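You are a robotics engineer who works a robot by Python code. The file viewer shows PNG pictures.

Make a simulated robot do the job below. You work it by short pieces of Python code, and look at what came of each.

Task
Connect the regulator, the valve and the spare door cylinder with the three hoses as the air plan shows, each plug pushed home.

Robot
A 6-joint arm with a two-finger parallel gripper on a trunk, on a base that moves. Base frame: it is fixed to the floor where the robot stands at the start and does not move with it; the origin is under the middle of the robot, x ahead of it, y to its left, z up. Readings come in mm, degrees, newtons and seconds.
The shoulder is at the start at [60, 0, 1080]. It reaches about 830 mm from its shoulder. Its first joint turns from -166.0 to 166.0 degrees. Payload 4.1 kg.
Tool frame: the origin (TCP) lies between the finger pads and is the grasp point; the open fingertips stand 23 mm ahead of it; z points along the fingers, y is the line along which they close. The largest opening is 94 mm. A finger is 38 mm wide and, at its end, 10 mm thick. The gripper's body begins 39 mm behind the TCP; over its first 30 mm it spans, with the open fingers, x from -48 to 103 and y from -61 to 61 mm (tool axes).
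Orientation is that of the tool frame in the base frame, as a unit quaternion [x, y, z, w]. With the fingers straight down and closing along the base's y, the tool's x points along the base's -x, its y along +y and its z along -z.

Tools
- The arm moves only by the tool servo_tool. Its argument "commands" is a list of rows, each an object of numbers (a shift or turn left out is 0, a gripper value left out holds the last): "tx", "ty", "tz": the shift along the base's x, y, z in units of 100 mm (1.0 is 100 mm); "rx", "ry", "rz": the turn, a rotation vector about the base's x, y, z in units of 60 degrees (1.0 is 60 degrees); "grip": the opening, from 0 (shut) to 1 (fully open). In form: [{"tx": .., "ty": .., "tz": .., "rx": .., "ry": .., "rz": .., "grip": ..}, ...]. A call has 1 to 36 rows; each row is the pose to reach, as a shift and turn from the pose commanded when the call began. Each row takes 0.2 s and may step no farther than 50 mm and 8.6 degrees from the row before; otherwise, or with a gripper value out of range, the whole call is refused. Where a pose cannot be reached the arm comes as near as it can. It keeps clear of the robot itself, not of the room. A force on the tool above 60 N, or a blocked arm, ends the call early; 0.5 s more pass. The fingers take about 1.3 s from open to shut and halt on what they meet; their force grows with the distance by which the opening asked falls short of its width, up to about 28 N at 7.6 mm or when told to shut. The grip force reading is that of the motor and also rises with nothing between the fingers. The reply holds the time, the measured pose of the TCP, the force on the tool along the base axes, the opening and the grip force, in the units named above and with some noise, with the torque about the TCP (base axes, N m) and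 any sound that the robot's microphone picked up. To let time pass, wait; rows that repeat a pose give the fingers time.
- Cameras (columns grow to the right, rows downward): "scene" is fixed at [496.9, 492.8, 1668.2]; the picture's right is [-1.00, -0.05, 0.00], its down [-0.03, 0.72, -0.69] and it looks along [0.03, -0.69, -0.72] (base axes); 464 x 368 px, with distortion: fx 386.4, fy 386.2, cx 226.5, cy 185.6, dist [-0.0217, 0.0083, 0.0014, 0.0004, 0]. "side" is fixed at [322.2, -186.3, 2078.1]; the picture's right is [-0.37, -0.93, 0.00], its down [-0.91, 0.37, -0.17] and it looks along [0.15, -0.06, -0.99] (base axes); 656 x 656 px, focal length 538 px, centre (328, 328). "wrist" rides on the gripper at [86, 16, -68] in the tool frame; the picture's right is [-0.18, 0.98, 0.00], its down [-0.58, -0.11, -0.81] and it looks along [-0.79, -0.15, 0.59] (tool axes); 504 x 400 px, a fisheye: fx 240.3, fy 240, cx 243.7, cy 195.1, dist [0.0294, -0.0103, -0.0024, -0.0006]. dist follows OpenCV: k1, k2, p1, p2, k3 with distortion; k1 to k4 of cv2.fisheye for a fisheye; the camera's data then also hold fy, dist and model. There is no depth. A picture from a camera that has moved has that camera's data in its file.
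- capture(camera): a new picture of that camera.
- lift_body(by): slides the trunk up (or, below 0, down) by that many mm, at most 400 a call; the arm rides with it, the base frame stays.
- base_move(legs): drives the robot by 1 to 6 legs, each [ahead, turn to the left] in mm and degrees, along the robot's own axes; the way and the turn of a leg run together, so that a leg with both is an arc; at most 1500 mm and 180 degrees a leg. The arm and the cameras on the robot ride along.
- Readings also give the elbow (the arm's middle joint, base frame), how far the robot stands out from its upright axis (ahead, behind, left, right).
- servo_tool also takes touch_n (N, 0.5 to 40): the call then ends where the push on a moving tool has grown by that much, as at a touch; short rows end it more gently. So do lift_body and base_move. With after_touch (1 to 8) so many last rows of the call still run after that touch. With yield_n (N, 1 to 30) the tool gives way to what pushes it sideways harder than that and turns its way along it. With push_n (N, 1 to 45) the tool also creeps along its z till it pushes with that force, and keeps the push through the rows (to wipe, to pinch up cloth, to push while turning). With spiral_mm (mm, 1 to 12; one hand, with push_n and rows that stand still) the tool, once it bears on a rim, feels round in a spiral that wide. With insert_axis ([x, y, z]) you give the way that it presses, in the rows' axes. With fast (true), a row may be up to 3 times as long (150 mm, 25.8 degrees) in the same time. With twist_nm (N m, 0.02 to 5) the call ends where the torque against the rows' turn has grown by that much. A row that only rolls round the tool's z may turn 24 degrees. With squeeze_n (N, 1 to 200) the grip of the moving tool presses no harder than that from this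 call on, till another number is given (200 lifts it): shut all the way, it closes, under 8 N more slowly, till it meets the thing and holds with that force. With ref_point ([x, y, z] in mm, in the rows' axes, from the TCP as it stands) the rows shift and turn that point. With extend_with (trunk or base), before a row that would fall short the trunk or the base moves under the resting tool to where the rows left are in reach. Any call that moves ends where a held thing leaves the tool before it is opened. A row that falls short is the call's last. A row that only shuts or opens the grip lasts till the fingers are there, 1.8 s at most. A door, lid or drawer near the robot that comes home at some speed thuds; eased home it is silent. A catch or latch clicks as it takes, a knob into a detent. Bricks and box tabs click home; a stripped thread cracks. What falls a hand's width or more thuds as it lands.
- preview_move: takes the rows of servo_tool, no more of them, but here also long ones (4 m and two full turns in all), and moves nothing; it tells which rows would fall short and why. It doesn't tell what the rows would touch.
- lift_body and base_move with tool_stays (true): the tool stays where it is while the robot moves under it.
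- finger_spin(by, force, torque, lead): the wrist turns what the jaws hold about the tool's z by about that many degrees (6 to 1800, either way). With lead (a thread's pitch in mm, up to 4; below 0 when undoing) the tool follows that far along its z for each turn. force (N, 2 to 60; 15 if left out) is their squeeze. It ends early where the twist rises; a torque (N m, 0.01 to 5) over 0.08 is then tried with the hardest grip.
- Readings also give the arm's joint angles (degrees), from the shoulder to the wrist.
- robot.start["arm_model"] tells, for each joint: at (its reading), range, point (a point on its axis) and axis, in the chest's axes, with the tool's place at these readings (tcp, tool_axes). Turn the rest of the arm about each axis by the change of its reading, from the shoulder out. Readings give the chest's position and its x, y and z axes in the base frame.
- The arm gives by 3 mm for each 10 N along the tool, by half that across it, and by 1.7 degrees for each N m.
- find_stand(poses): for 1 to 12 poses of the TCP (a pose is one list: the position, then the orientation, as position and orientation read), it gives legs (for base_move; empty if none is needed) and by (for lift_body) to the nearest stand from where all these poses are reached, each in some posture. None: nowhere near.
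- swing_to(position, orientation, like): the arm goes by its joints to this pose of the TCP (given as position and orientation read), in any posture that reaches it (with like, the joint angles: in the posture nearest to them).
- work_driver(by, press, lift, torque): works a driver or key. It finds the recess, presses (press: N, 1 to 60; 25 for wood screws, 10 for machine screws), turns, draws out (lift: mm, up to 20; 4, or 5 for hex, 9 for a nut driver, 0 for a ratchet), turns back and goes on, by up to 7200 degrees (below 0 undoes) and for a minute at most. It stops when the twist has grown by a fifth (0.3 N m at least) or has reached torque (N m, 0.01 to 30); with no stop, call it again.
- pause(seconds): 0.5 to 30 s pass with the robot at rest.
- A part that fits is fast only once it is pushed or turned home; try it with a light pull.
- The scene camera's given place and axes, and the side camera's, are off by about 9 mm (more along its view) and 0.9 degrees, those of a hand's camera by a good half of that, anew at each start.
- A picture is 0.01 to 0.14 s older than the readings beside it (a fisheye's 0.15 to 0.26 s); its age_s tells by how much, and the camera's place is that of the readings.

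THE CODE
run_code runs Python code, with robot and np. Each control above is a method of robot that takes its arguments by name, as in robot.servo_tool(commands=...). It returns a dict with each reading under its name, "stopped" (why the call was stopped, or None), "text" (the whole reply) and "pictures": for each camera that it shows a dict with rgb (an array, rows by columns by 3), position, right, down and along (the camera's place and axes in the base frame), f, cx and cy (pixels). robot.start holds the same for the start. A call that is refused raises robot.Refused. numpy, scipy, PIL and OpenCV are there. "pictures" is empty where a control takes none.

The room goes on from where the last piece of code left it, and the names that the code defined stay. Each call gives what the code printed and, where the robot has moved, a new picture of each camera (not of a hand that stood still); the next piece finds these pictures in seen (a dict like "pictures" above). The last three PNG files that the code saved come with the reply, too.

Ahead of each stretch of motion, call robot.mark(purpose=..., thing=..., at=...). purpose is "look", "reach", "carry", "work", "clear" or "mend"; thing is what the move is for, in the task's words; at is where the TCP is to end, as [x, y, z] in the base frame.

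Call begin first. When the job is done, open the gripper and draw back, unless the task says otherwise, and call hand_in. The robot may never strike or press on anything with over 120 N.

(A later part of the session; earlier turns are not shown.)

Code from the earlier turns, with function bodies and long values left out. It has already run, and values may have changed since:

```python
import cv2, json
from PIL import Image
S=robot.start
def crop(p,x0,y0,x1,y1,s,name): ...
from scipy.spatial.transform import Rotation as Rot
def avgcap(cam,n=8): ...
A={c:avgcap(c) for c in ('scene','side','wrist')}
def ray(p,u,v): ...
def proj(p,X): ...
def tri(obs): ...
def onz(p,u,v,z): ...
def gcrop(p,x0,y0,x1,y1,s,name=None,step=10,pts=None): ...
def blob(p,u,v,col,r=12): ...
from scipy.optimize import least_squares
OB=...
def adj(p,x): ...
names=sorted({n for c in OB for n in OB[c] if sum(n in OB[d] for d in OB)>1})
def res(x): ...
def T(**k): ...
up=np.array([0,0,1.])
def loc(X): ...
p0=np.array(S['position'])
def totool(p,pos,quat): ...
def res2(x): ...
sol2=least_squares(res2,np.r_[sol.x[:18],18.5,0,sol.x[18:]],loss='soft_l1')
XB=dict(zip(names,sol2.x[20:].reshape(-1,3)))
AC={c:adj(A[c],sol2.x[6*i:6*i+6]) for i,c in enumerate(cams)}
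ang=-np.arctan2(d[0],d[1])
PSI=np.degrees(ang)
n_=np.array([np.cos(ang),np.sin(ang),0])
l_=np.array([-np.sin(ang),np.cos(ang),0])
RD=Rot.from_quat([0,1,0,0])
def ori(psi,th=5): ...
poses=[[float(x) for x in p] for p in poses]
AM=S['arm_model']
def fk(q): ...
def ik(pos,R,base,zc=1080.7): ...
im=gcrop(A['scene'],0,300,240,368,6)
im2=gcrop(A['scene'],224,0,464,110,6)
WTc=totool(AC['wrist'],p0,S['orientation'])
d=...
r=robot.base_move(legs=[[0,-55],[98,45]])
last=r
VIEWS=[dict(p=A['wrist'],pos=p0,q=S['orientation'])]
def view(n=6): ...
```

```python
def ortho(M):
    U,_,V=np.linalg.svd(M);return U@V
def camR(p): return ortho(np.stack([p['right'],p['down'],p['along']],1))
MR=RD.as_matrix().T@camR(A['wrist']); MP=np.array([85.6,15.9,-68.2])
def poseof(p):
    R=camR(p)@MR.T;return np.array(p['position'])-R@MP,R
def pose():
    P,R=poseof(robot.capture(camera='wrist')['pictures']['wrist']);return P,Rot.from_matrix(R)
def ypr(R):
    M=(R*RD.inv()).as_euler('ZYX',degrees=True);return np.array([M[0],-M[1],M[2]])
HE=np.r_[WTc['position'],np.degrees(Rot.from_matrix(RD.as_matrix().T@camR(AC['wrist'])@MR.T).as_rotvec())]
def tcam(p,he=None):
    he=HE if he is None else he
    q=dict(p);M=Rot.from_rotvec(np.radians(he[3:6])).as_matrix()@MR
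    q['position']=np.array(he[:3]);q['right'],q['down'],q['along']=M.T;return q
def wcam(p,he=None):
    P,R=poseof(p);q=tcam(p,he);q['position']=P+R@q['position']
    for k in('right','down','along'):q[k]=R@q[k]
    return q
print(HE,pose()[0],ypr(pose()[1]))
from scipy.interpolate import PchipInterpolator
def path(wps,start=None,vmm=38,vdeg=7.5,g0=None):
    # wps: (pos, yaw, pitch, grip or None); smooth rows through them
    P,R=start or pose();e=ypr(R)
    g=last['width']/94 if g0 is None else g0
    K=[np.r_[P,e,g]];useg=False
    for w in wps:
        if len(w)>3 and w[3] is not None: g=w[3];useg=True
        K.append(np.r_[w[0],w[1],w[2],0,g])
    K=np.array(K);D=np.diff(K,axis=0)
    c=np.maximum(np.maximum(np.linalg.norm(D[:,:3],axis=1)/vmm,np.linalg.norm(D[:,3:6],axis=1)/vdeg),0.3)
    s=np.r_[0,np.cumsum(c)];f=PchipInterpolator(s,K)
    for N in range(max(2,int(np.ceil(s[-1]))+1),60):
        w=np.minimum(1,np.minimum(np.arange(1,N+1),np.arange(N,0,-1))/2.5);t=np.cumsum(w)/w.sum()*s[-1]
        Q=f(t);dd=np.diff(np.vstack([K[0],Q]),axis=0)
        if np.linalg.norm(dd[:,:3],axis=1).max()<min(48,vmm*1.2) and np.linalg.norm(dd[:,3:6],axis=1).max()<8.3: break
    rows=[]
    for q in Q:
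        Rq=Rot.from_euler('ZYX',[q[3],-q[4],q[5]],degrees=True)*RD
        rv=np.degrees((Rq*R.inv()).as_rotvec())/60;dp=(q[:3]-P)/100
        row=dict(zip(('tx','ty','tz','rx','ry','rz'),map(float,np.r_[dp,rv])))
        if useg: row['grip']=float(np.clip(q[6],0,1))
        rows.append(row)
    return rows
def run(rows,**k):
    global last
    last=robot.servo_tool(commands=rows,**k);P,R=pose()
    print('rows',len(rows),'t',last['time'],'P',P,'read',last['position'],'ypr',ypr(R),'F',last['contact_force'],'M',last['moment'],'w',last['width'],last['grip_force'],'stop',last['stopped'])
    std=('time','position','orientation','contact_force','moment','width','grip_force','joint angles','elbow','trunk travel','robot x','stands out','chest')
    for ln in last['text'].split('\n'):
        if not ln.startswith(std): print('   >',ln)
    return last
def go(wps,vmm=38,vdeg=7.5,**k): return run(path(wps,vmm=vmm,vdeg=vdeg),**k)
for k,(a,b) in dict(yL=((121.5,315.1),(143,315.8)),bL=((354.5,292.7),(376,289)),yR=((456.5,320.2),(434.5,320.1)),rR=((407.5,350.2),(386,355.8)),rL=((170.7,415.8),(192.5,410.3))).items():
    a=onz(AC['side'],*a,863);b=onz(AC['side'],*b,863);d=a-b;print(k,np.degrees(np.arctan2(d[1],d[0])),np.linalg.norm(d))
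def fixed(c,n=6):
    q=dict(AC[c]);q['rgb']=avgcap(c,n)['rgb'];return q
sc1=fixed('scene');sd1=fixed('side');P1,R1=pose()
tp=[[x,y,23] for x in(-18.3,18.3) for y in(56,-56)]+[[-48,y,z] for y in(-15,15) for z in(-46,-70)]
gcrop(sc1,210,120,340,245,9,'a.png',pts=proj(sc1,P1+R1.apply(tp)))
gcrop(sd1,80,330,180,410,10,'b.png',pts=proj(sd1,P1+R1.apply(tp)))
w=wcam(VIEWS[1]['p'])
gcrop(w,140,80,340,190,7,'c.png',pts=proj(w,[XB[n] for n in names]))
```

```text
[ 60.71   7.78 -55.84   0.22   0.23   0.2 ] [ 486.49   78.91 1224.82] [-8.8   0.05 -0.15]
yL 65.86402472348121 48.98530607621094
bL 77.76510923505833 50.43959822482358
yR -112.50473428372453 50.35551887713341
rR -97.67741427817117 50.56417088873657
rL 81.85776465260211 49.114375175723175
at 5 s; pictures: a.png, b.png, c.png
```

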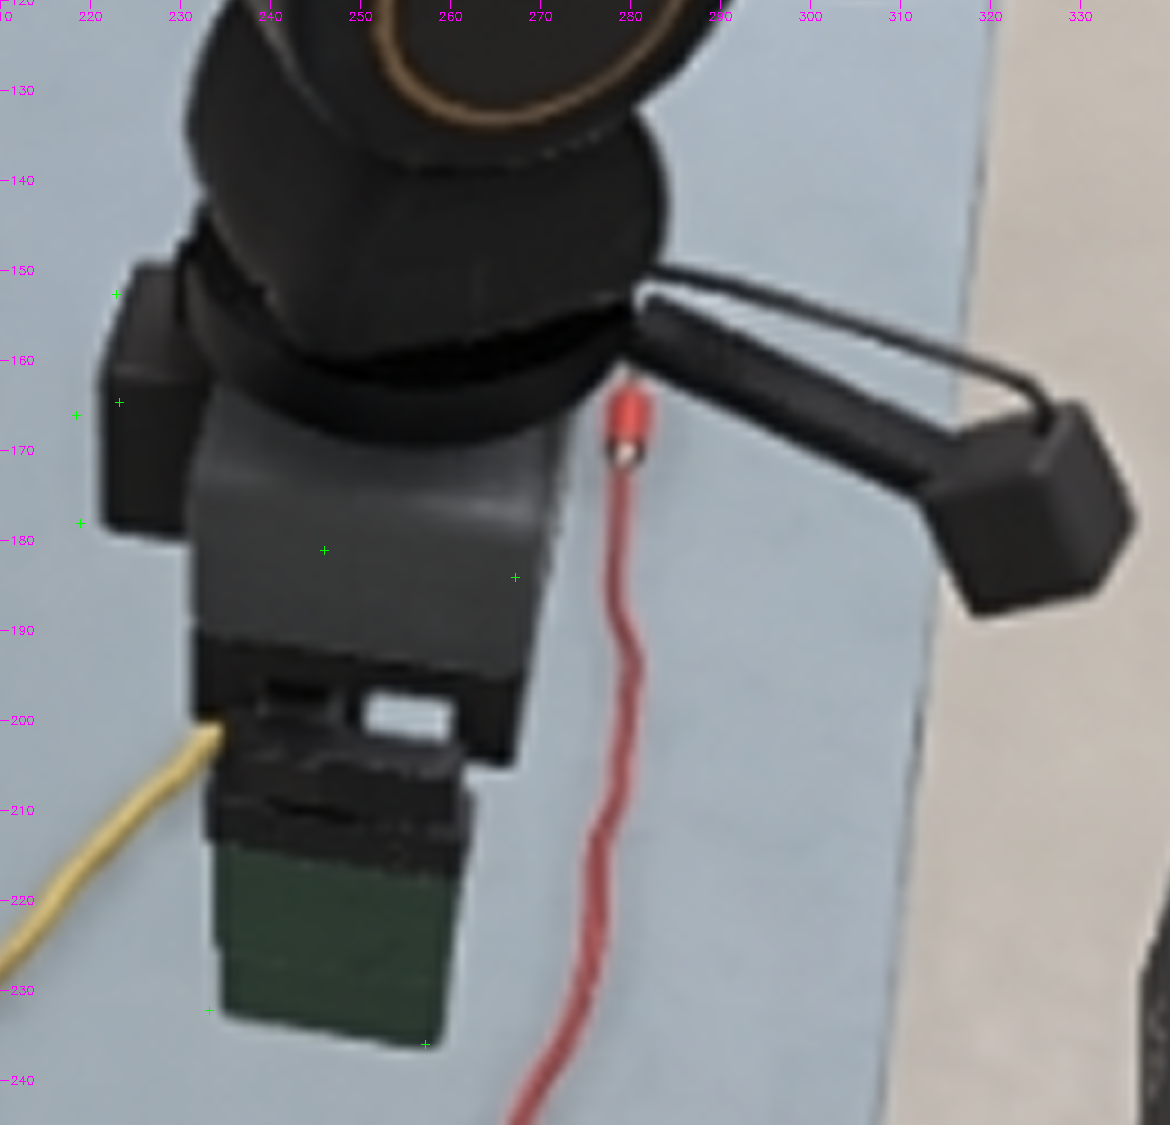

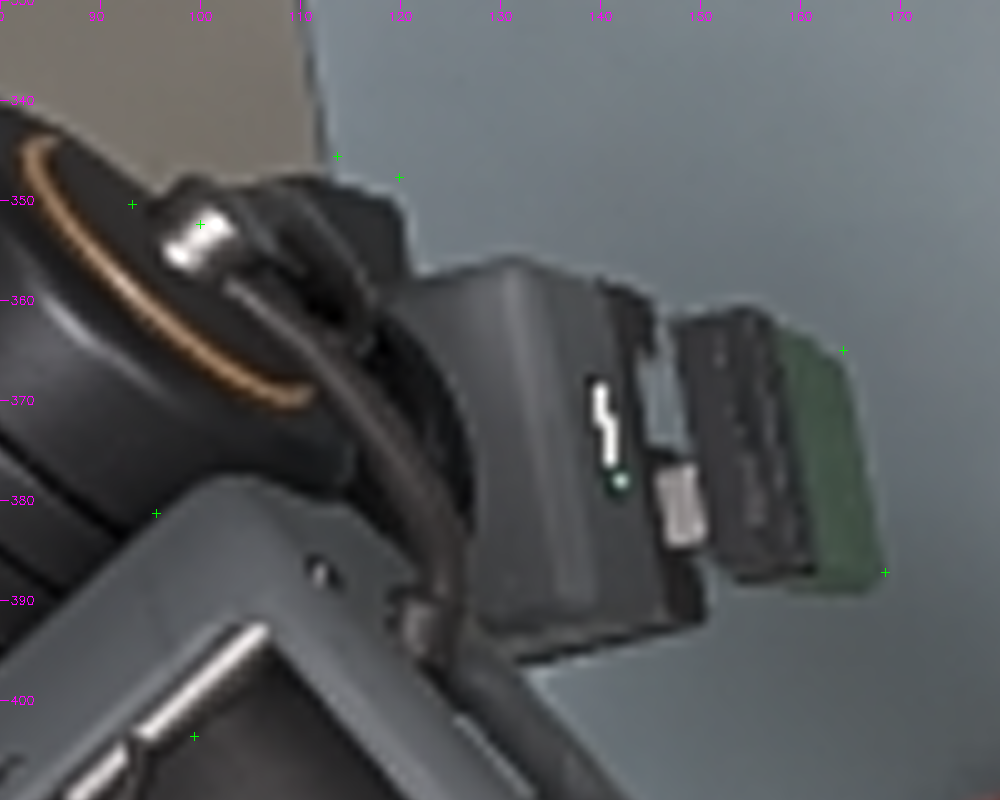

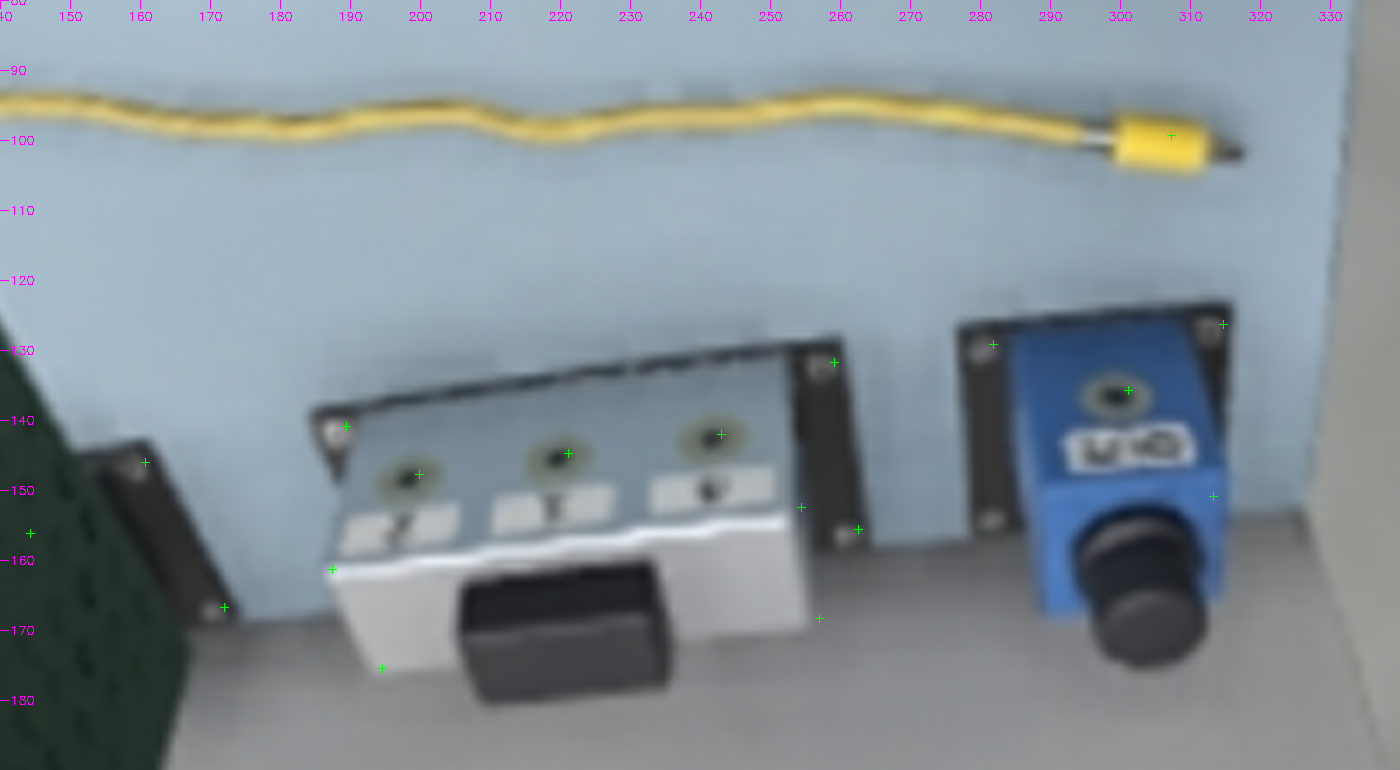

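```python
def visible(X,P,R,w,pad=2):
    R=R.as_matrix() if hasattr(R,'as_matrix') else R
    t=R.T@(np.array(X)-P);o=HE[:3];d=t-o
    for lo,hi in [((-19,w/2,-39),(19,w/2+13,23)),((-19,-w/2-13,-39),(19,-w/2,23)),((-27,-46,-120),(27,46,-39))]:
        a=(np.array(lo)-pad-o)/d;b=(np.array(hi)+pad-o)/d
        if max(np.minimum(a,b).max(),0)<min(np.maximum(a,b).min(),1): return False
    uv=proj(tcam(A['wrist']),t)[0]
    return 6<uv[0]<498 and 6<uv[1]<394 and np.hypot(uv[0]-244,uv[1]-195)<255
def W(a,b,z): X=XB['OUT']+a*n_+b*l_;X[2]=z;return X
Pw=W(-125,-5,1010)
print([n for n in names if visible(XB[n],Pw,ori(12,8),44)])
robot.mark(purpose="reach",thing="yellow hose, left plug",at=[693,117,882])
go([(Pw,12,8,44/94)])
v=view();w=wcam(v['p'])
gcrop(w,0,0,504,300,3,'a.png',step=50,pts=proj(w,[XB[n] for n in names]))
```

```text
['OUT', 'cBL', 'p1', 'p2', 'p4', 'rBL', 'rFL', 'tBR', 'tFR', 'vFR', 'yL']
rows 8 t 7.2 P [ 637.39  118.97 1010.96] read [637.3, 119.5, 1011.8] ypr [11.74  7.74 -0.07] F [-0.3, 0.5, -0.2] M [0.0, -0.01, -0.03] w 44.1 0.1 stop None
   > joints allow a turn about the tool's z of: [160.0, -180.0]
2 [ 85.59  15.51 -67.52]
at 7 s; pictures: scene, wrist, side, a.png
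```

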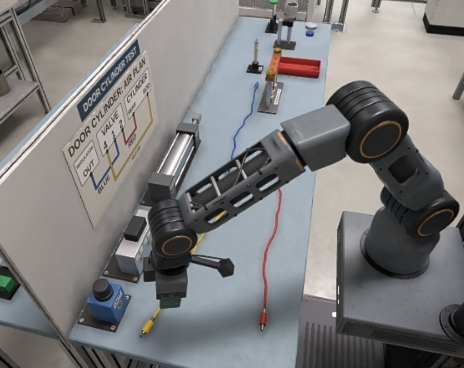

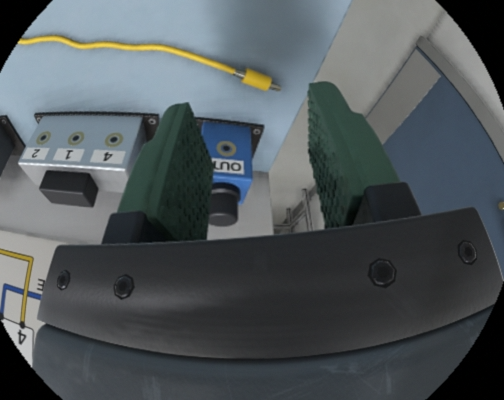

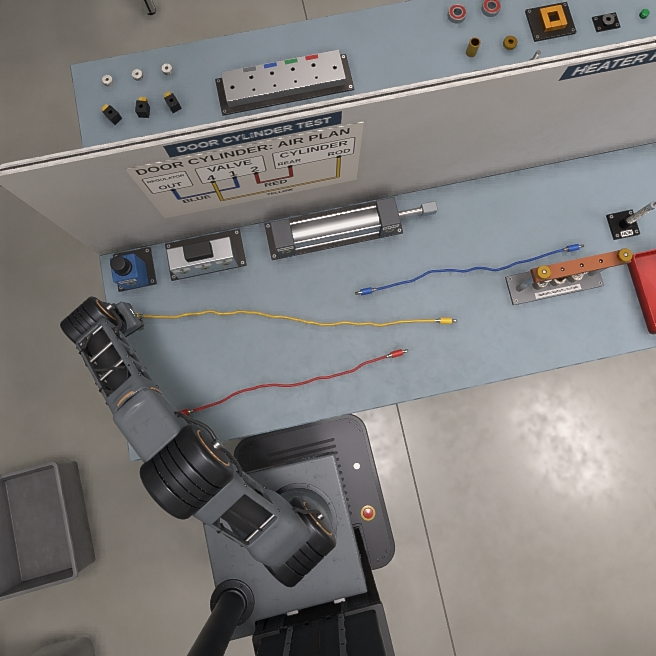

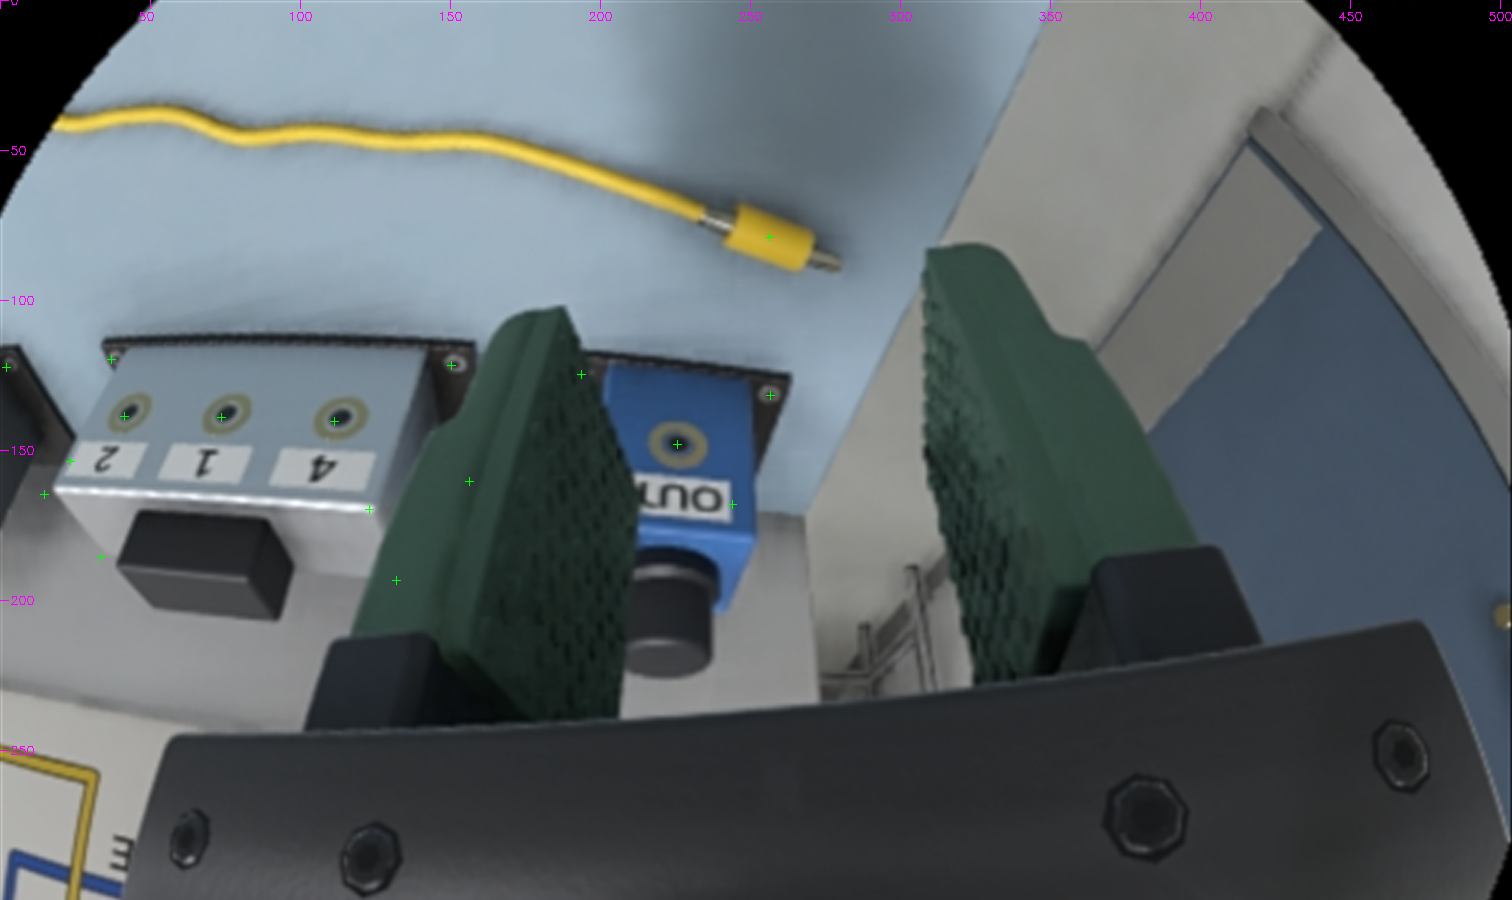

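```python
def dirv(psi): return np.array([np.cos(np.radians(psi)),np.sin(np.radians(psi)),0])
def rect(w,C,ex,ey,hx=40,hy=25,s=12,grid=10):
    xs=(np.arange(int(2*hx*s))-hx*s)/s;ys=(np.arange(int(2*hy*s))-hy*s)/s
    G=C+xs[None,:,None]*ex+ys[:,None,None]*ey
    uv=proj(w,G.reshape(-1,3)).reshape(len(ys),len(xs),2).astype(np.float32)
    im=cv2.remap(w['rgb'],uv[...,0],uv[...,1],cv2.INTER_CUBIC)
    if grid:
        for x in range(-int(hx//grid)*grid,int(hx)+1,grid):
            for y in range(-int(hy//grid)*grid,int(hy)+1,grid):
                cv2.drawMarker(im,(int((x+hx)*s),int((y+hy)*s)),(255,0,255) if (x or y) else (0,255,0),cv2.MARKER_CROSS,7 if (x or y) else 15,1)
    return im
G=XB['yL']-15*dirv(66);G[2]=930
go([(G,66,8,36/94)])
v=view()
ims=[rect(wcam(VIEWS[i]['p']),XB['yL'],dirv(66),dirv(66-90)) for i in(2,3)]
Image.fromarray(np.vstack(ims)).save('a.png')
w=wcam(v['p'])
gcrop(w,0,0,504,300,3,'b.png',step=50,pts=proj(w,[XB[n] for n in names]))
```

```text
rows 9 t 10.1 P [693.1  116.14 929.11] read [692.8, 118.5, 928.3] ypr [66.31  8.24  0.2 ] F [-0.5, 0.2, -0.5] M [0.01, -0.02, -0.01] w 37.3 0.1 stop None
   > joints allow a turn about the tool's z of: [220.0, -110.0]
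3 [ 87.42  14.88 -69.36]
at 10 s; pictures: scene, wrist, side, a.png, b.png
```

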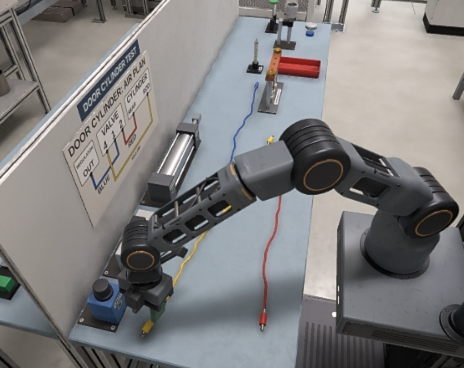

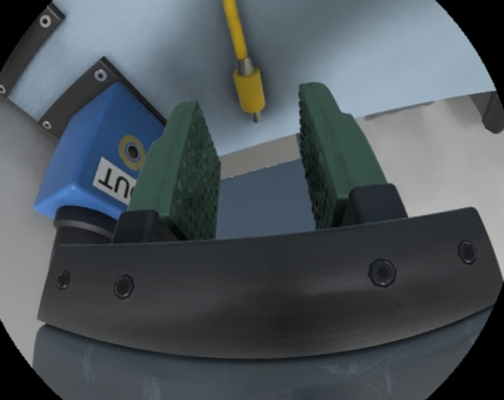

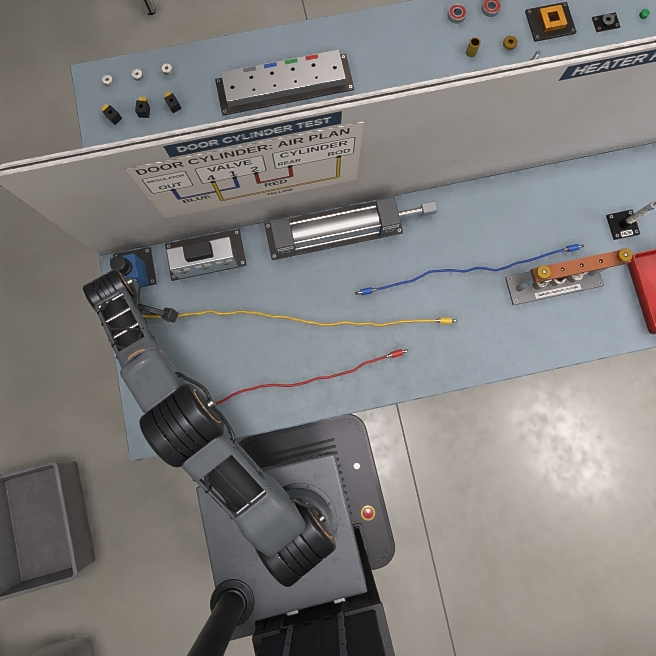

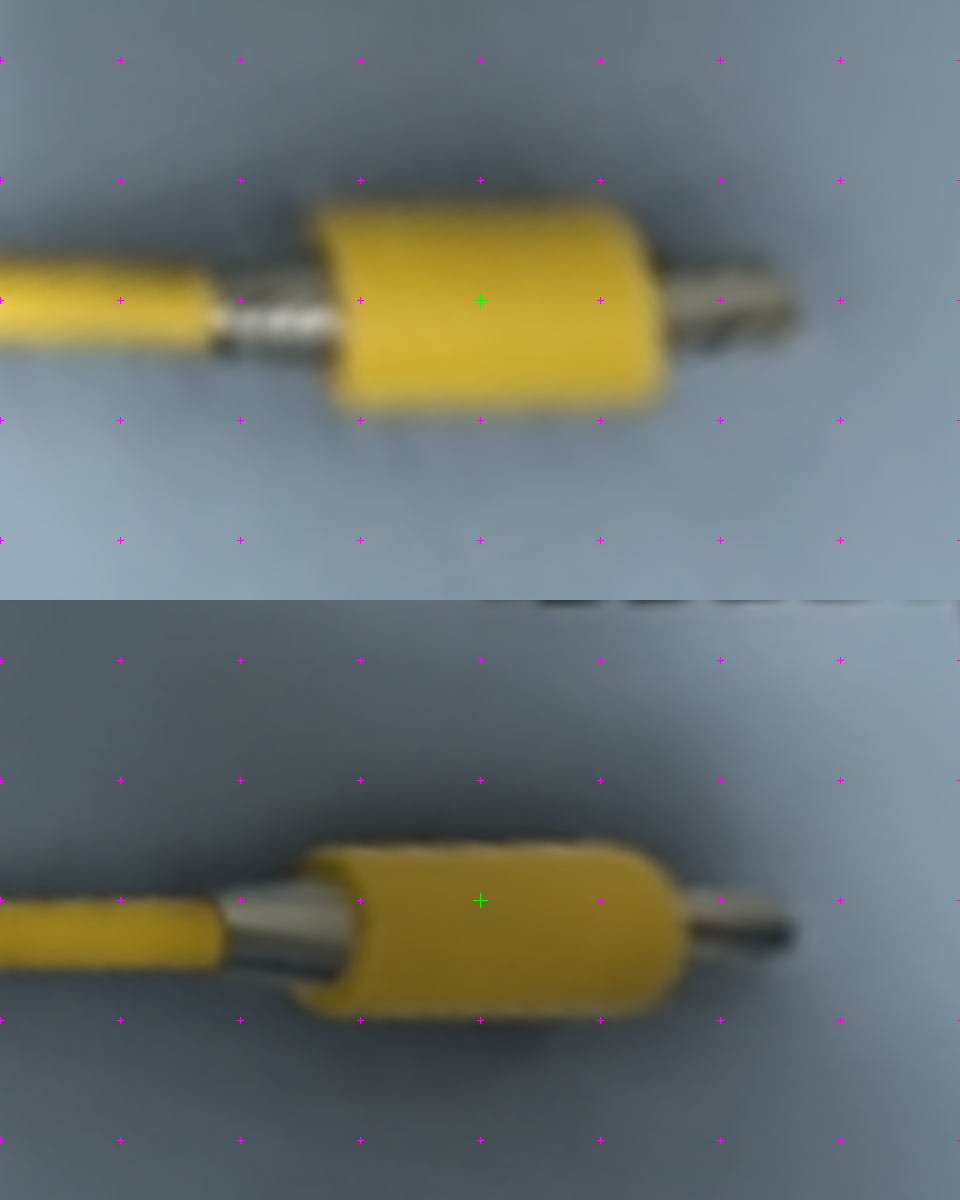

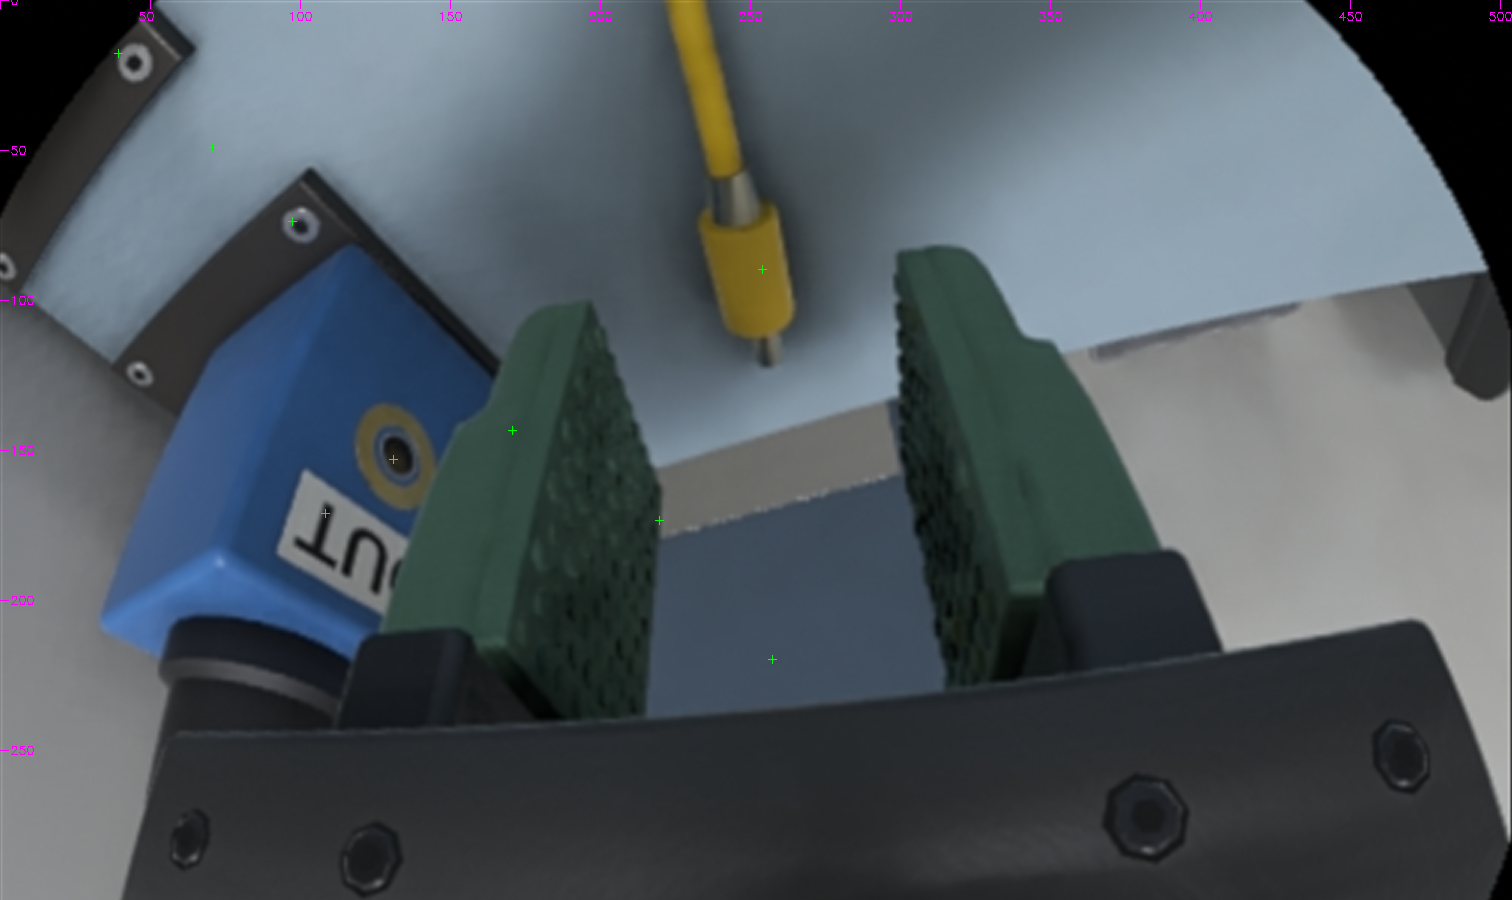

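```python
PORTS=['OUT','p4','p1','p2','REAR','ROD'];SCREWS=['rFL','rFR','rBL','rBR','vBL','vFL','vFR','cBL','cFL']
XB['rBR']=onz(AC['side'],146.6,250,861)
def detect(w,n,sr=6):
    s=6;port=n in PORTS
    ex,ey=(-l_,-up) if port else (n_,-l_)
    h=(12 if port else 6);im=rect(w,XB[n],ex,ey,h+sr,h+sr,s,0);f=im.astype(np.float32)
    yy,xx=np.mgrid[-h*s:h*s+1,-h*s:h*s+1]/s;rr=np.hypot(xx,yy)
    if port: t=((rr>5)&(rr<9.7)).astype(np.float32);g=(f[...,0]+f[...,1])/2-f[...,2]
    else: t=((rr>1.7)&(rr<4)).astype(np.float32);g=f.mean(2)
    m=cv2.matchTemplate(g,cv2.GaussianBlur(t,(0,0),4),cv2.TM_CCOEFF_NORMED);_,sc,_,(x,y)=cv2.minMaxLoc(m)
    dx,dy=x/s-sr,y/s-sr
    c=(x+h*s,y+h*s);cv2.circle(im,c,int((9.7 if port else 4)*s),(0,255,0),1);cv2.drawMarker(im,c,(0,255,0),0,5)
    im=cv2.resize(im,(160,160));cv2.putText(im,f'{n} {sc:.2f}',(2,12),0,0.45,(255,0,255),1)
    X=XB[n]+dx*ex+dy*ey
    return proj(w,X)[0],sc,im,X
def detall(i,wd,thr=0.6):
    v=VIEWS[i];w=wcam(v['p']);P,R=poseof(v['p']);v['ob']={};ims=[]
    for n in PORTS+SCREWS:
        if visible(XB[n],P,R,wd):
            uv,sc,im,_=detect(w,n);cv2.putText(im,str(i),(2,150),0,0.5,(255,0,255),1)
            if sc>thr: v['ob'][n]=uv;ims.append(im)
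    return ims
def sheet(ims,name,k=8):
    ims=ims+[np.zeros_like(ims[0])]*(-len(ims)%k)
    Image.fromarray(np.vstack([np.hstack(ims[i:i+k]) for i in range(0,len(ims),k)])).save(name)
sheet(detall(0,94)+detall(1,94)+detall(2,44)+detall(3,37),'a.png')
Image.fromarray(np.vstack([gcrop(VIEWS[i]['p'],170,70,330,175,7) for i in(2,3)])).save('b.png')
```

```text
at 10 s; pictures: a.png, b.png
```

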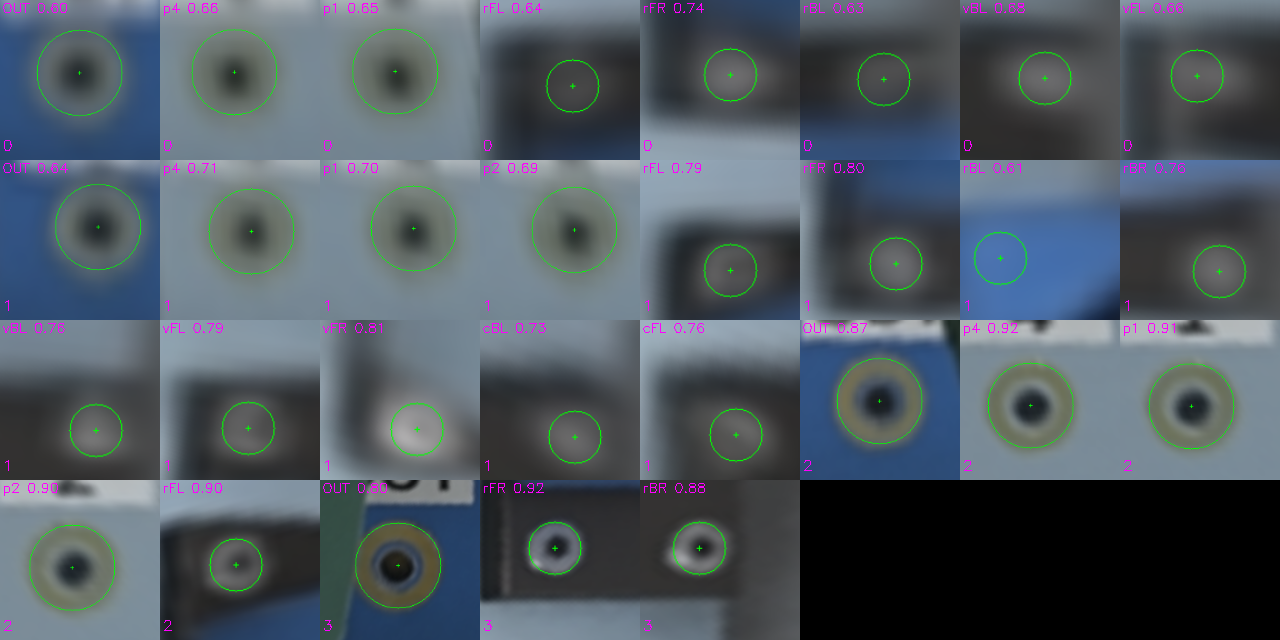

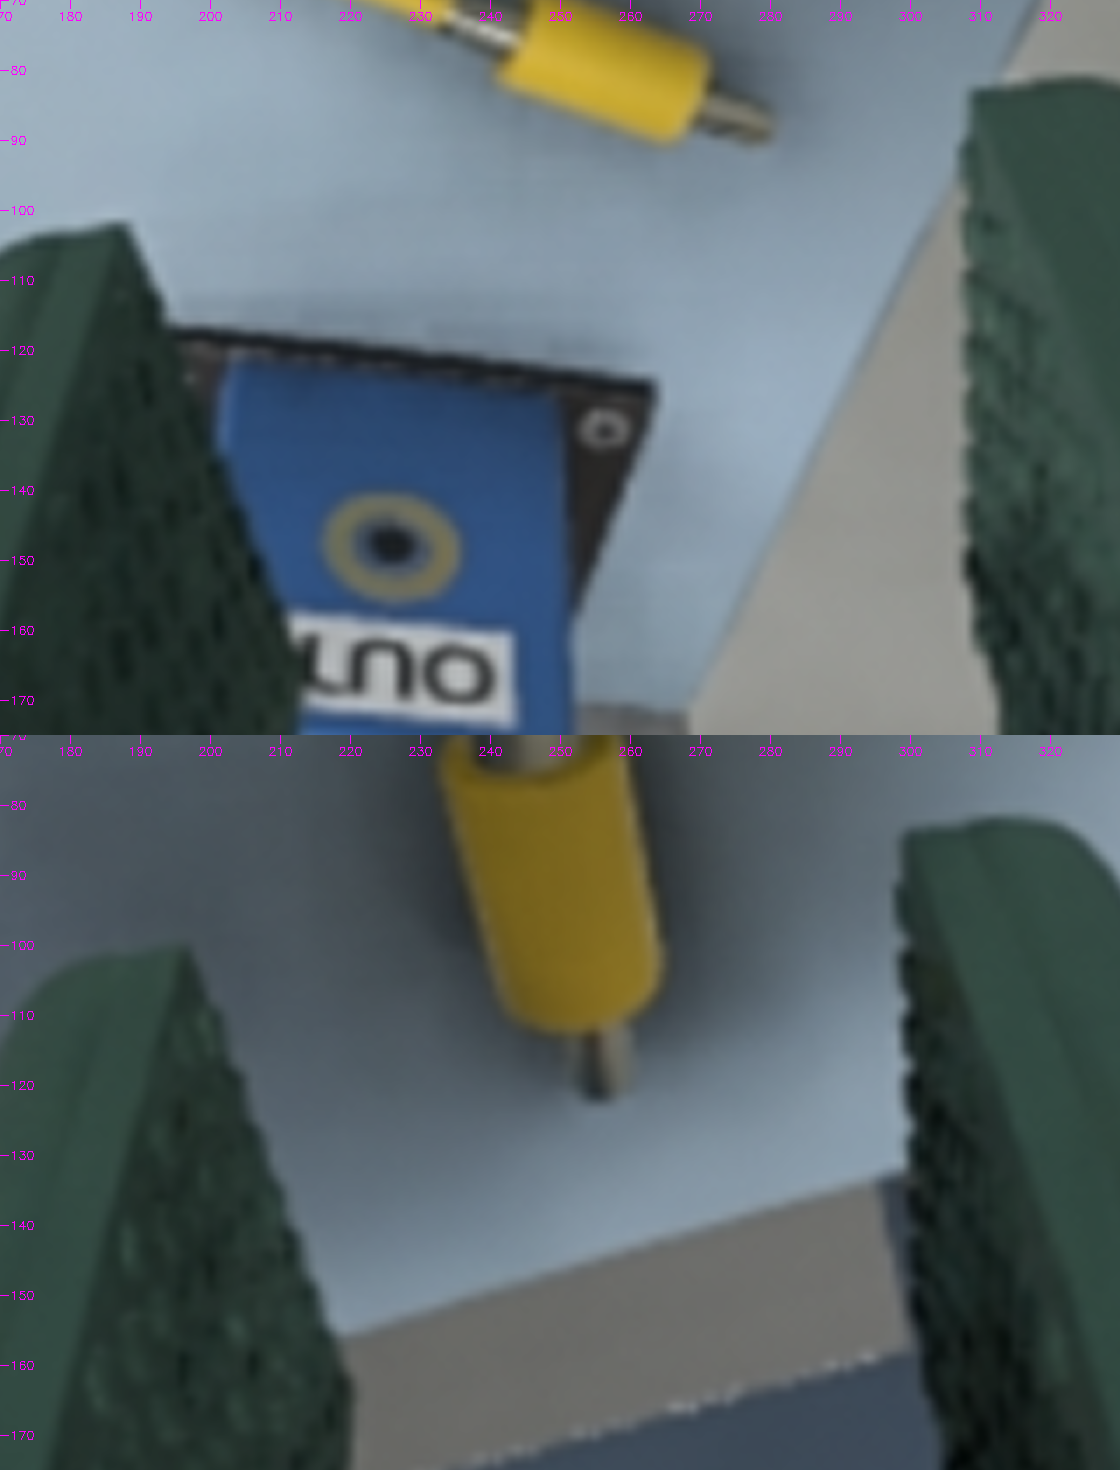

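```python
VIEWS[1]['ob'].pop('rBL',None)
VIEWS[0]['ob']=dict(OB['wrist']);[VIEWS[0]['ob'].pop(k) for k in('tFL','tBL')]
VIEWS[2]['ob']['yL']=proj(wcam(VIEWS[2]['p']),XB['yL']+0.5*dirv(66)+0.6*dirv(-24))[0]
VIEWS[3]['ob']['yL']=proj(wcam(VIEWS[3]['p']),XB['yL']-1.1*dirv(66)+2.55*dirv(-24))[0]
for i,n in[(2,'vFL'),(3,'vFL')]:
    uv,sc,_,_=detect(wcam(VIEWS[i]['p']),n);print(uv,sc);VIEWS[i]['ob'][n]=uv
FING=[((133.2,115.5),1,-47),((167.2,172.5),-1,-47),((370.8,79.5),1,47),((358.8,149.5),-1,47),((188,101.5),1,-22.05),((308.5,82.8),1,22.05),((196.8,100),1,-18.6),((298.8,83.6),1,18.6),((213,162),-1,-22.05),((220.5,162),-1,-18.6)]
LM=[n for n in names if n not in('tFL','tBL','tFR','tBR')]+['rBR']
FC=sol2.x[:12].copy()
def vcam(v,he,d):
    P,R=v['PR'];R=Rot.from_rotvec(np.radians(d[3:])).as_matrix()@R;P=P+d[:3];q=tcam(v['p'],he);q['position']=P+R@q['position']
    for k in('right','down','along'):q[k]=R@q[k]
    return q
def bundle(show=True):
    global HE,FC,n_,l_,PSI
    vs=[v for v in VIEWS if v.get('ob')]
    for v in vs:v['PR']=poseof(v['p'])
    nv=len(vs)
    def f(x,dbg=False):
        he=x[:6];hw=x[18];D=x[19:19+6*nv].reshape(-1,6);Xs=dict(zip(LM,x[19+6*nv:].reshape(-1,3)));r=[]
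        for i,c in enumerate(['side','scene']):
            d=x[6+6*i:12+6*i];ns=[n for n in LM if n in OB[c]]
            r+=[((proj(adj(A[c],d),[Xs[n] for n in ns])-np.array([OB[c][n] for n in ns]))/0.4).ravel(),d[:3]/10,d[3:]/0.8]
        for v,d in zip(vs,D):
            ns=list(v['ob']);e=proj(vcam(v,he,d),[Xs[n] for n in ns])-np.array([v['ob'][n] for n in ns])
            sg=np.array([4,4,.7,.12,.12,.3]) if v is VIEWS[0] else np.array([.5,.5,.5,.12,.12,.12])
            r+=[e.ravel()/0.4,d/sg]
            if dbg: print('view',d,np.abs(e).max().round(2))
        for g in (SCREWS,['yL','yR','rL','rR','bL','bR'],PORTS):
            z=np.array([Xs[n][2] for n in g]);r.append((z-z.mean())/0.3)
        dd=Xs['OUT']-Xs['ROD'];nn=np.array([dd[1],-dd[0],0]);nn/=np.linalg.norm(nn)
        r.append(np.array([(Xs[n]-Xs['OUT'])@nn for n in PORTS])/0.4)
        e=proj(tcam(A['wrist'],he),[[sx*hw,y,23] for _,sx,y in FING])-np.array([u for u,_,_ in FING])
        if dbg: print('fing',e.ravel())
        r+=[e.ravel()/1.0,he[3:]/0.6,[(hw-18.5)/1]]
        return np.concatenate(r)
    s=least_squares(f,np.r_[HE,FC,18.3,np.zeros(6*nv),np.concatenate([XB[n] for n in LM])],loss='soft_l1')
    HE=s.x[:6];FC=s.x[6:18];XB.update(zip(LM,s.x[19+6*nv:].reshape(-1,3)))
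    for i,c in enumerate(['side','scene']):AC[c]=adj(A[c],FC[6*i:6*i+6])
    d=XB['OUT']-XB['ROD'];PSI=np.degrees(-np.arctan2(d[0],d[1]));n_=dirv(PSI);l_=dirv(PSI+90)
    if show: f(s.x,True)
    print('HE',HE,s.x[18],'cost',s.cost,'PSI',PSI)
    for n in PORTS+['yL']:print(n,XB[n])
bundle()
```

```text
[151.88 121.  ] 0.8483748435974121
[44.83 20.94] 0.9239001870155334
view [-1.32 -0.57  0.18 -0.14 -0.02 -0.12] 0.44
view [ 0.02  0.23 -0.14  0.16  0.03  0.12] 0.28
view [-0.06  0.28 -0.08  0.01  0.01  0.09] 0.42
view [ 0.06 -0.97  0.15 -0.    0.01 -0.16] 0.36
fing [-0.2  -0.49 -0.83 -0.53  0.15  0.57 -0.38 -0.83  0.89 -0.44 -1.2   0.39  0.72 -0.76 -0.89  0.44  0.66  2.97  0.18  2.  ]
HE [ 60.24   6.31 -56.02  -0.22   0.39  -0.31] 17.932953456895625 cost 24.85202794669179 PSI -9.97380228278654
OUT [765.14 103.47 892.58]
p4 [744.02 -17.29 892.58]
p1 [735.75 -64.24 892.6 ]
p2 [ 727.5  -111.3   892.63]
REAR [ 703.13 -248.23  892.53]
ROD [ 661.39 -486.52  892.52]
yL [703.48 132.96 855.91]
at 10 s; pictures: none, as the robot has not moved
```

```python
from scipy.spatial import ConvexHull
def cscore(rgb,col):
    f=rgb.astype(np.float32);R,G,B=f[...,0],f[...,1],f[...,2]
    return {'r':R-(G+B)/2,'y':(R+G)/2-B,'b':B-(R*0.3+G*0.7)}[col]
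def circ(C,d,r,N=48):
    a=np.cross(d,[0.01,0.02,1]);a/=np.linalg.norm(a);b=np.cross(d,a);t=np.linspace(0,2*np.pi,N,endpoint=False)[:,None]
    return C+r*(np.cos(t)*a+np.sin(t)*b)
def hull(w,C,d,s0,s1,r0,r1):
    uv=proj(w,np.vstack([circ(C+s0*d,d,r0),circ(C+s1*d,d,r1)]));return uv,ConvexHull(uv)
def sd(h,pts): return (pts@h.equations[:,:2].T+h.equations[:,2]).max(1)
PR_,PL_=7.5,27
def contour(w,C,d,col,pad=4):
    s=4;sc=cscore(w['rgb'],col);M=np.array([[s,0,0],[0,s,0]],float);sc=cv2.warpAffine(sc,M,(sc.shape[1]*s,sc.shape[0]*s),flags=cv2.INTER_CUBIC)
    uv,h=hull(w,C,d,-PL_/2-pad,PL_/2+pad,PR_+pad,PR_+pad);m=np.zeros(sc.shape,np.uint8);cv2.fillConvexPoly(m,(uv[h.vertices]*s).astype(np.int32),1)
    vals=sc[m>0];thr=(np.percentile(vals,88)+np.percentile(vals,20))/2
    cs,_=cv2.findContours(((sc>thr)&(m>0)).astype(np.uint8),cv2.RETR_EXTERNAL,cv2.CHAIN_APPROX_NONE)
    return max(cs,key=cv2.contourArea)[:,0,:]/s
def drawplug(w,C,d,name=None,half=40,s=8,extra=None):
    c=proj(w,C+3*d)[0];x0,y0=c-half;im=gcrop(w,x0,y0,x0+2*half+1e-6,y0+2*half+1e-6,s,pts=extra)
    for a in [(-PL_/2,PL_/2,PR_,PR_),(PL_/2,PL_/2+SL_,3,3)]:
        uv,h=hull(w,C,d,*a);cv2.polylines(im,[np.round((uv[h.vertices]-[x0,y0])*s).astype(np.int32)],True,(0,255,0),1)
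    if name:Image.fromarray(im).save(name)
    return im
SL_=13
def fitplug(ws,C,psi,col,free=False):
    x=np.r_[C[:2],psi,C[2],PR_,PL_]
    for it in range(2):
        C=np.r_[x[:2],x[3]];cs=[]
        for w in ws:
            c=contour(w,C,dirv(x[2]),col);_,hf=hull(w,C,dirv(x[2]),-PL_/2-25,-PL_/2,6.5,6.5);cs.append(c[sd(hf,c)>0])
        def f(y):
            y=np.r_[y,x[len(y):]];return np.concatenate([sd(hull(w,np.r_[y[:2],y[3]],dirv(y[2]),-y[5]/2,y[5]/2,y[4],y[4])[1],c) for w,c in zip(ws,cs)])
        s=least_squares(f,x if free else x[:3],loss='soft_l1',f_scale=0.3,diff_step=None);x[:len(s.x)]=s.x
    print('plug',x,'rms',np.sqrt(np.mean(s.fun**2)).round(2))
    return np.r_[x[:2],x[3]],x[2],x[4:]
ws=[wcam(VIEWS[i]['p']) for i in(2,3)]
C,ps,(PR_,PL_)=fitplug(ws,XB['yL'],66,'y',True)
Image.fromarray(np.hstack([drawplug(w,C,dirv(ps)) for w in ws])).save('a.png')
fitplug(ws[1:],XB['yL'],66,'y')
```

```text
plug [702.33 132.55  67.52 858.41   6.99  23.96] rms 0.24
plug [703.39 134.56  67.59 855.91   6.99  23.96] rms 0.35
at 10 s; pictures: a.png
```

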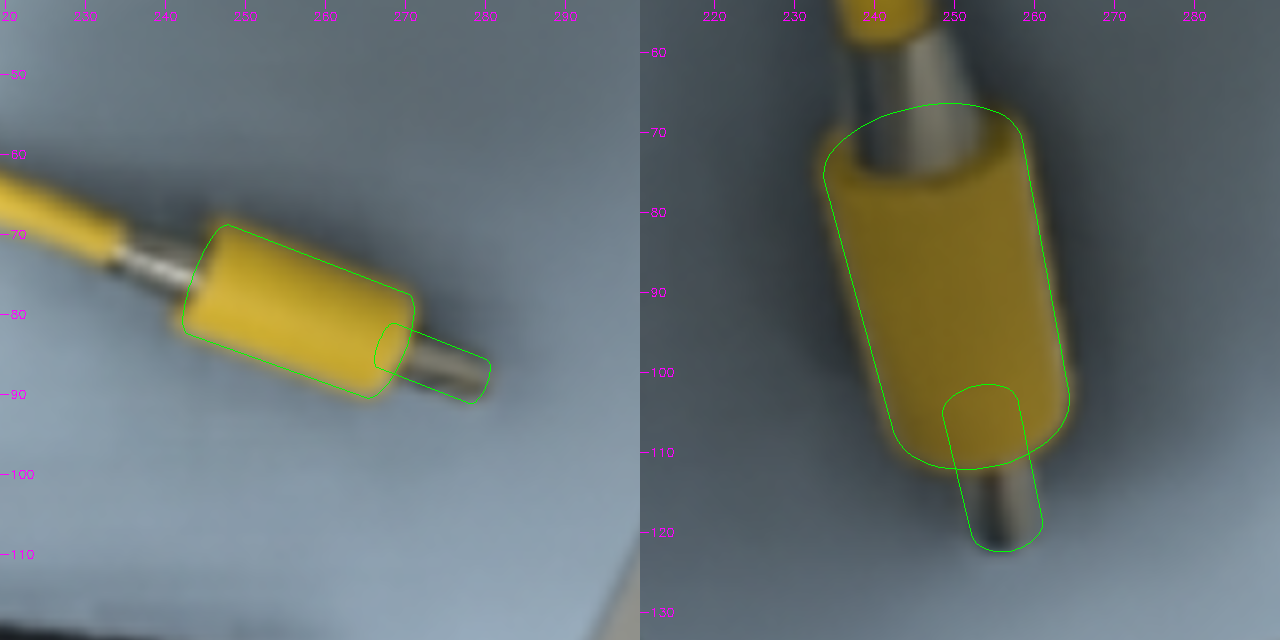

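```python
PR_,PL_=7.1,24.4
C,ps,_=fitplug(ws[1:],np.r_[XB['yL'][:2],857],66,'y')
FO=14.5
G=C-FO*dirv(ps);G[2]=886
robot.mark(purpose="reach",thing="yellow hose, left plug",at=[float(G[0]),float(G[1]),876])
go([(G,ps,8,30/94)],vmm=15)
run([dict(tz=-0.01*i) for i in range(1,17)],touch_n=2.5)
```

```text
plug [702.83 133.43  67.55 857.     7.1   24.4 ] rms 0.17
rows 4 t 11.4 P [696.84 120.08 885.78] read [696.6, 121.2, 884.7] ypr [67.3   7.78  0.11] F [0.4, 0.1, -0.3] M [0.01, 0.01, 0.02] w 29.9 0.0 stop None
   > joints allow a turn about the tool's z of: [230.0, -110.0]
rows 16 t 14.4 P [695.63 119.81 874.58] read [695.6, 122.1, 876.0] ypr [67.33  7.71  0.05] F [0.6, -0.1, -0.1] M [-0.03, 0.01, 0.02] w 29.9 0.1 stop stopped in row 13: the force on the tool changed by as much as was asked; the commanded pose now lies on the row's line, as far along as the tool got
   > joints allow a turn about the tool's z of: [230.0, -110.0]
   > stopped in row 13: the force on the tool changed by as much as was asked; the commanded pose now lies on the row's line, as far along as the tool got
at 14 s; pictures: scene, wrist, side
```

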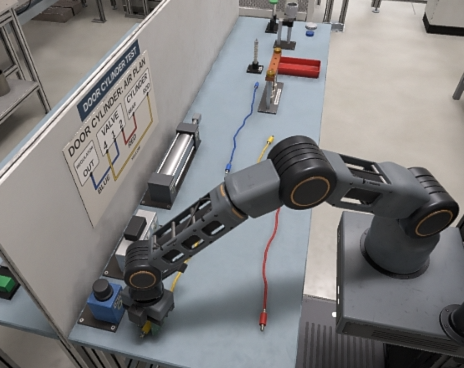

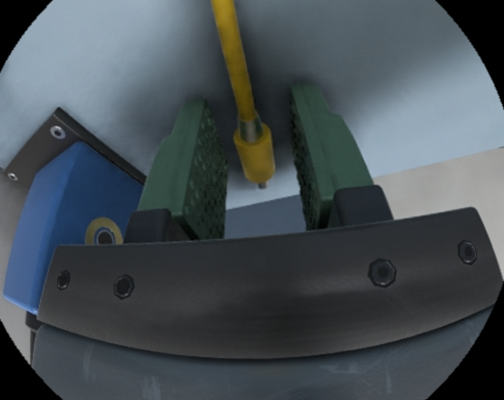

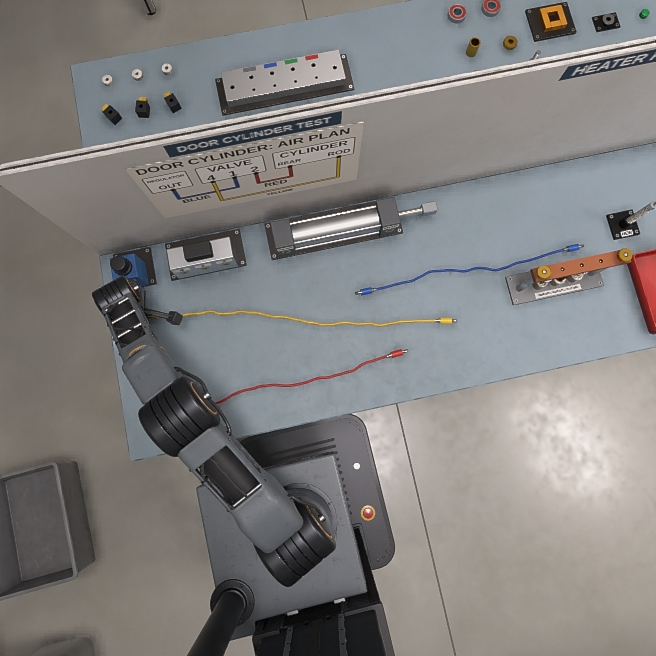

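```python
def rel(C):
    P,R=pose();ps=ypr(R)[0];d=C-P;return np.array([d@dirv(ps),d@dirv(ps+90),d[2]])
v=view();w=wcam(v['p']);C,ps,_=fitplug([w],np.r_[C[:2],856.3],ps,'y');print(rel(C));i1=drawplug(w,C,dirv(ps),half=50,s=7)
robot.mark(purpose="reach",thing="yellow hose, left plug",at=[696,120,875])
run([dict(tz=0.005,tx=0.005,grip=0.0),dict(tz=0.005,tx=0.005,grip=0.0)])
v=view();w=wcam(v['p']);C,ps,_=fitplug([w],C,ps,'y');print(rel(C));i2=drawplug(w,C,dirv(ps),half=50,s=7)
Image.fromarray(np.hstack([i1,i2])).save('a.png')
```

```text
4 [ 87.85  14.77 -67.16]
plug [701.93 132.07  66.76 856.3    7.1   24.4 ] rms 0.43
[ 13.74  -1.09 -18.28]
rows 2 t 16.1 P [695.71 120.04 874.6 ] read [695.6, 122.4, 875.9] ypr [67.35  7.72  0.06] F [0.1, 1.0, 0.7] M [0.02, -0.04, -0.02] w 13.7 28.0 stop None
   > joints allow a turn about the tool's z of: [230.0, -110.0]
5 [ 87.88  14.64 -67.27]
plug [700.91 131.31  68.92 856.3    7.1   24.4 ] rms 1.84
[ 12.4   -0.46 -18.3 ]
at 16 s; pictures: scene, wrist, side, a.png
```

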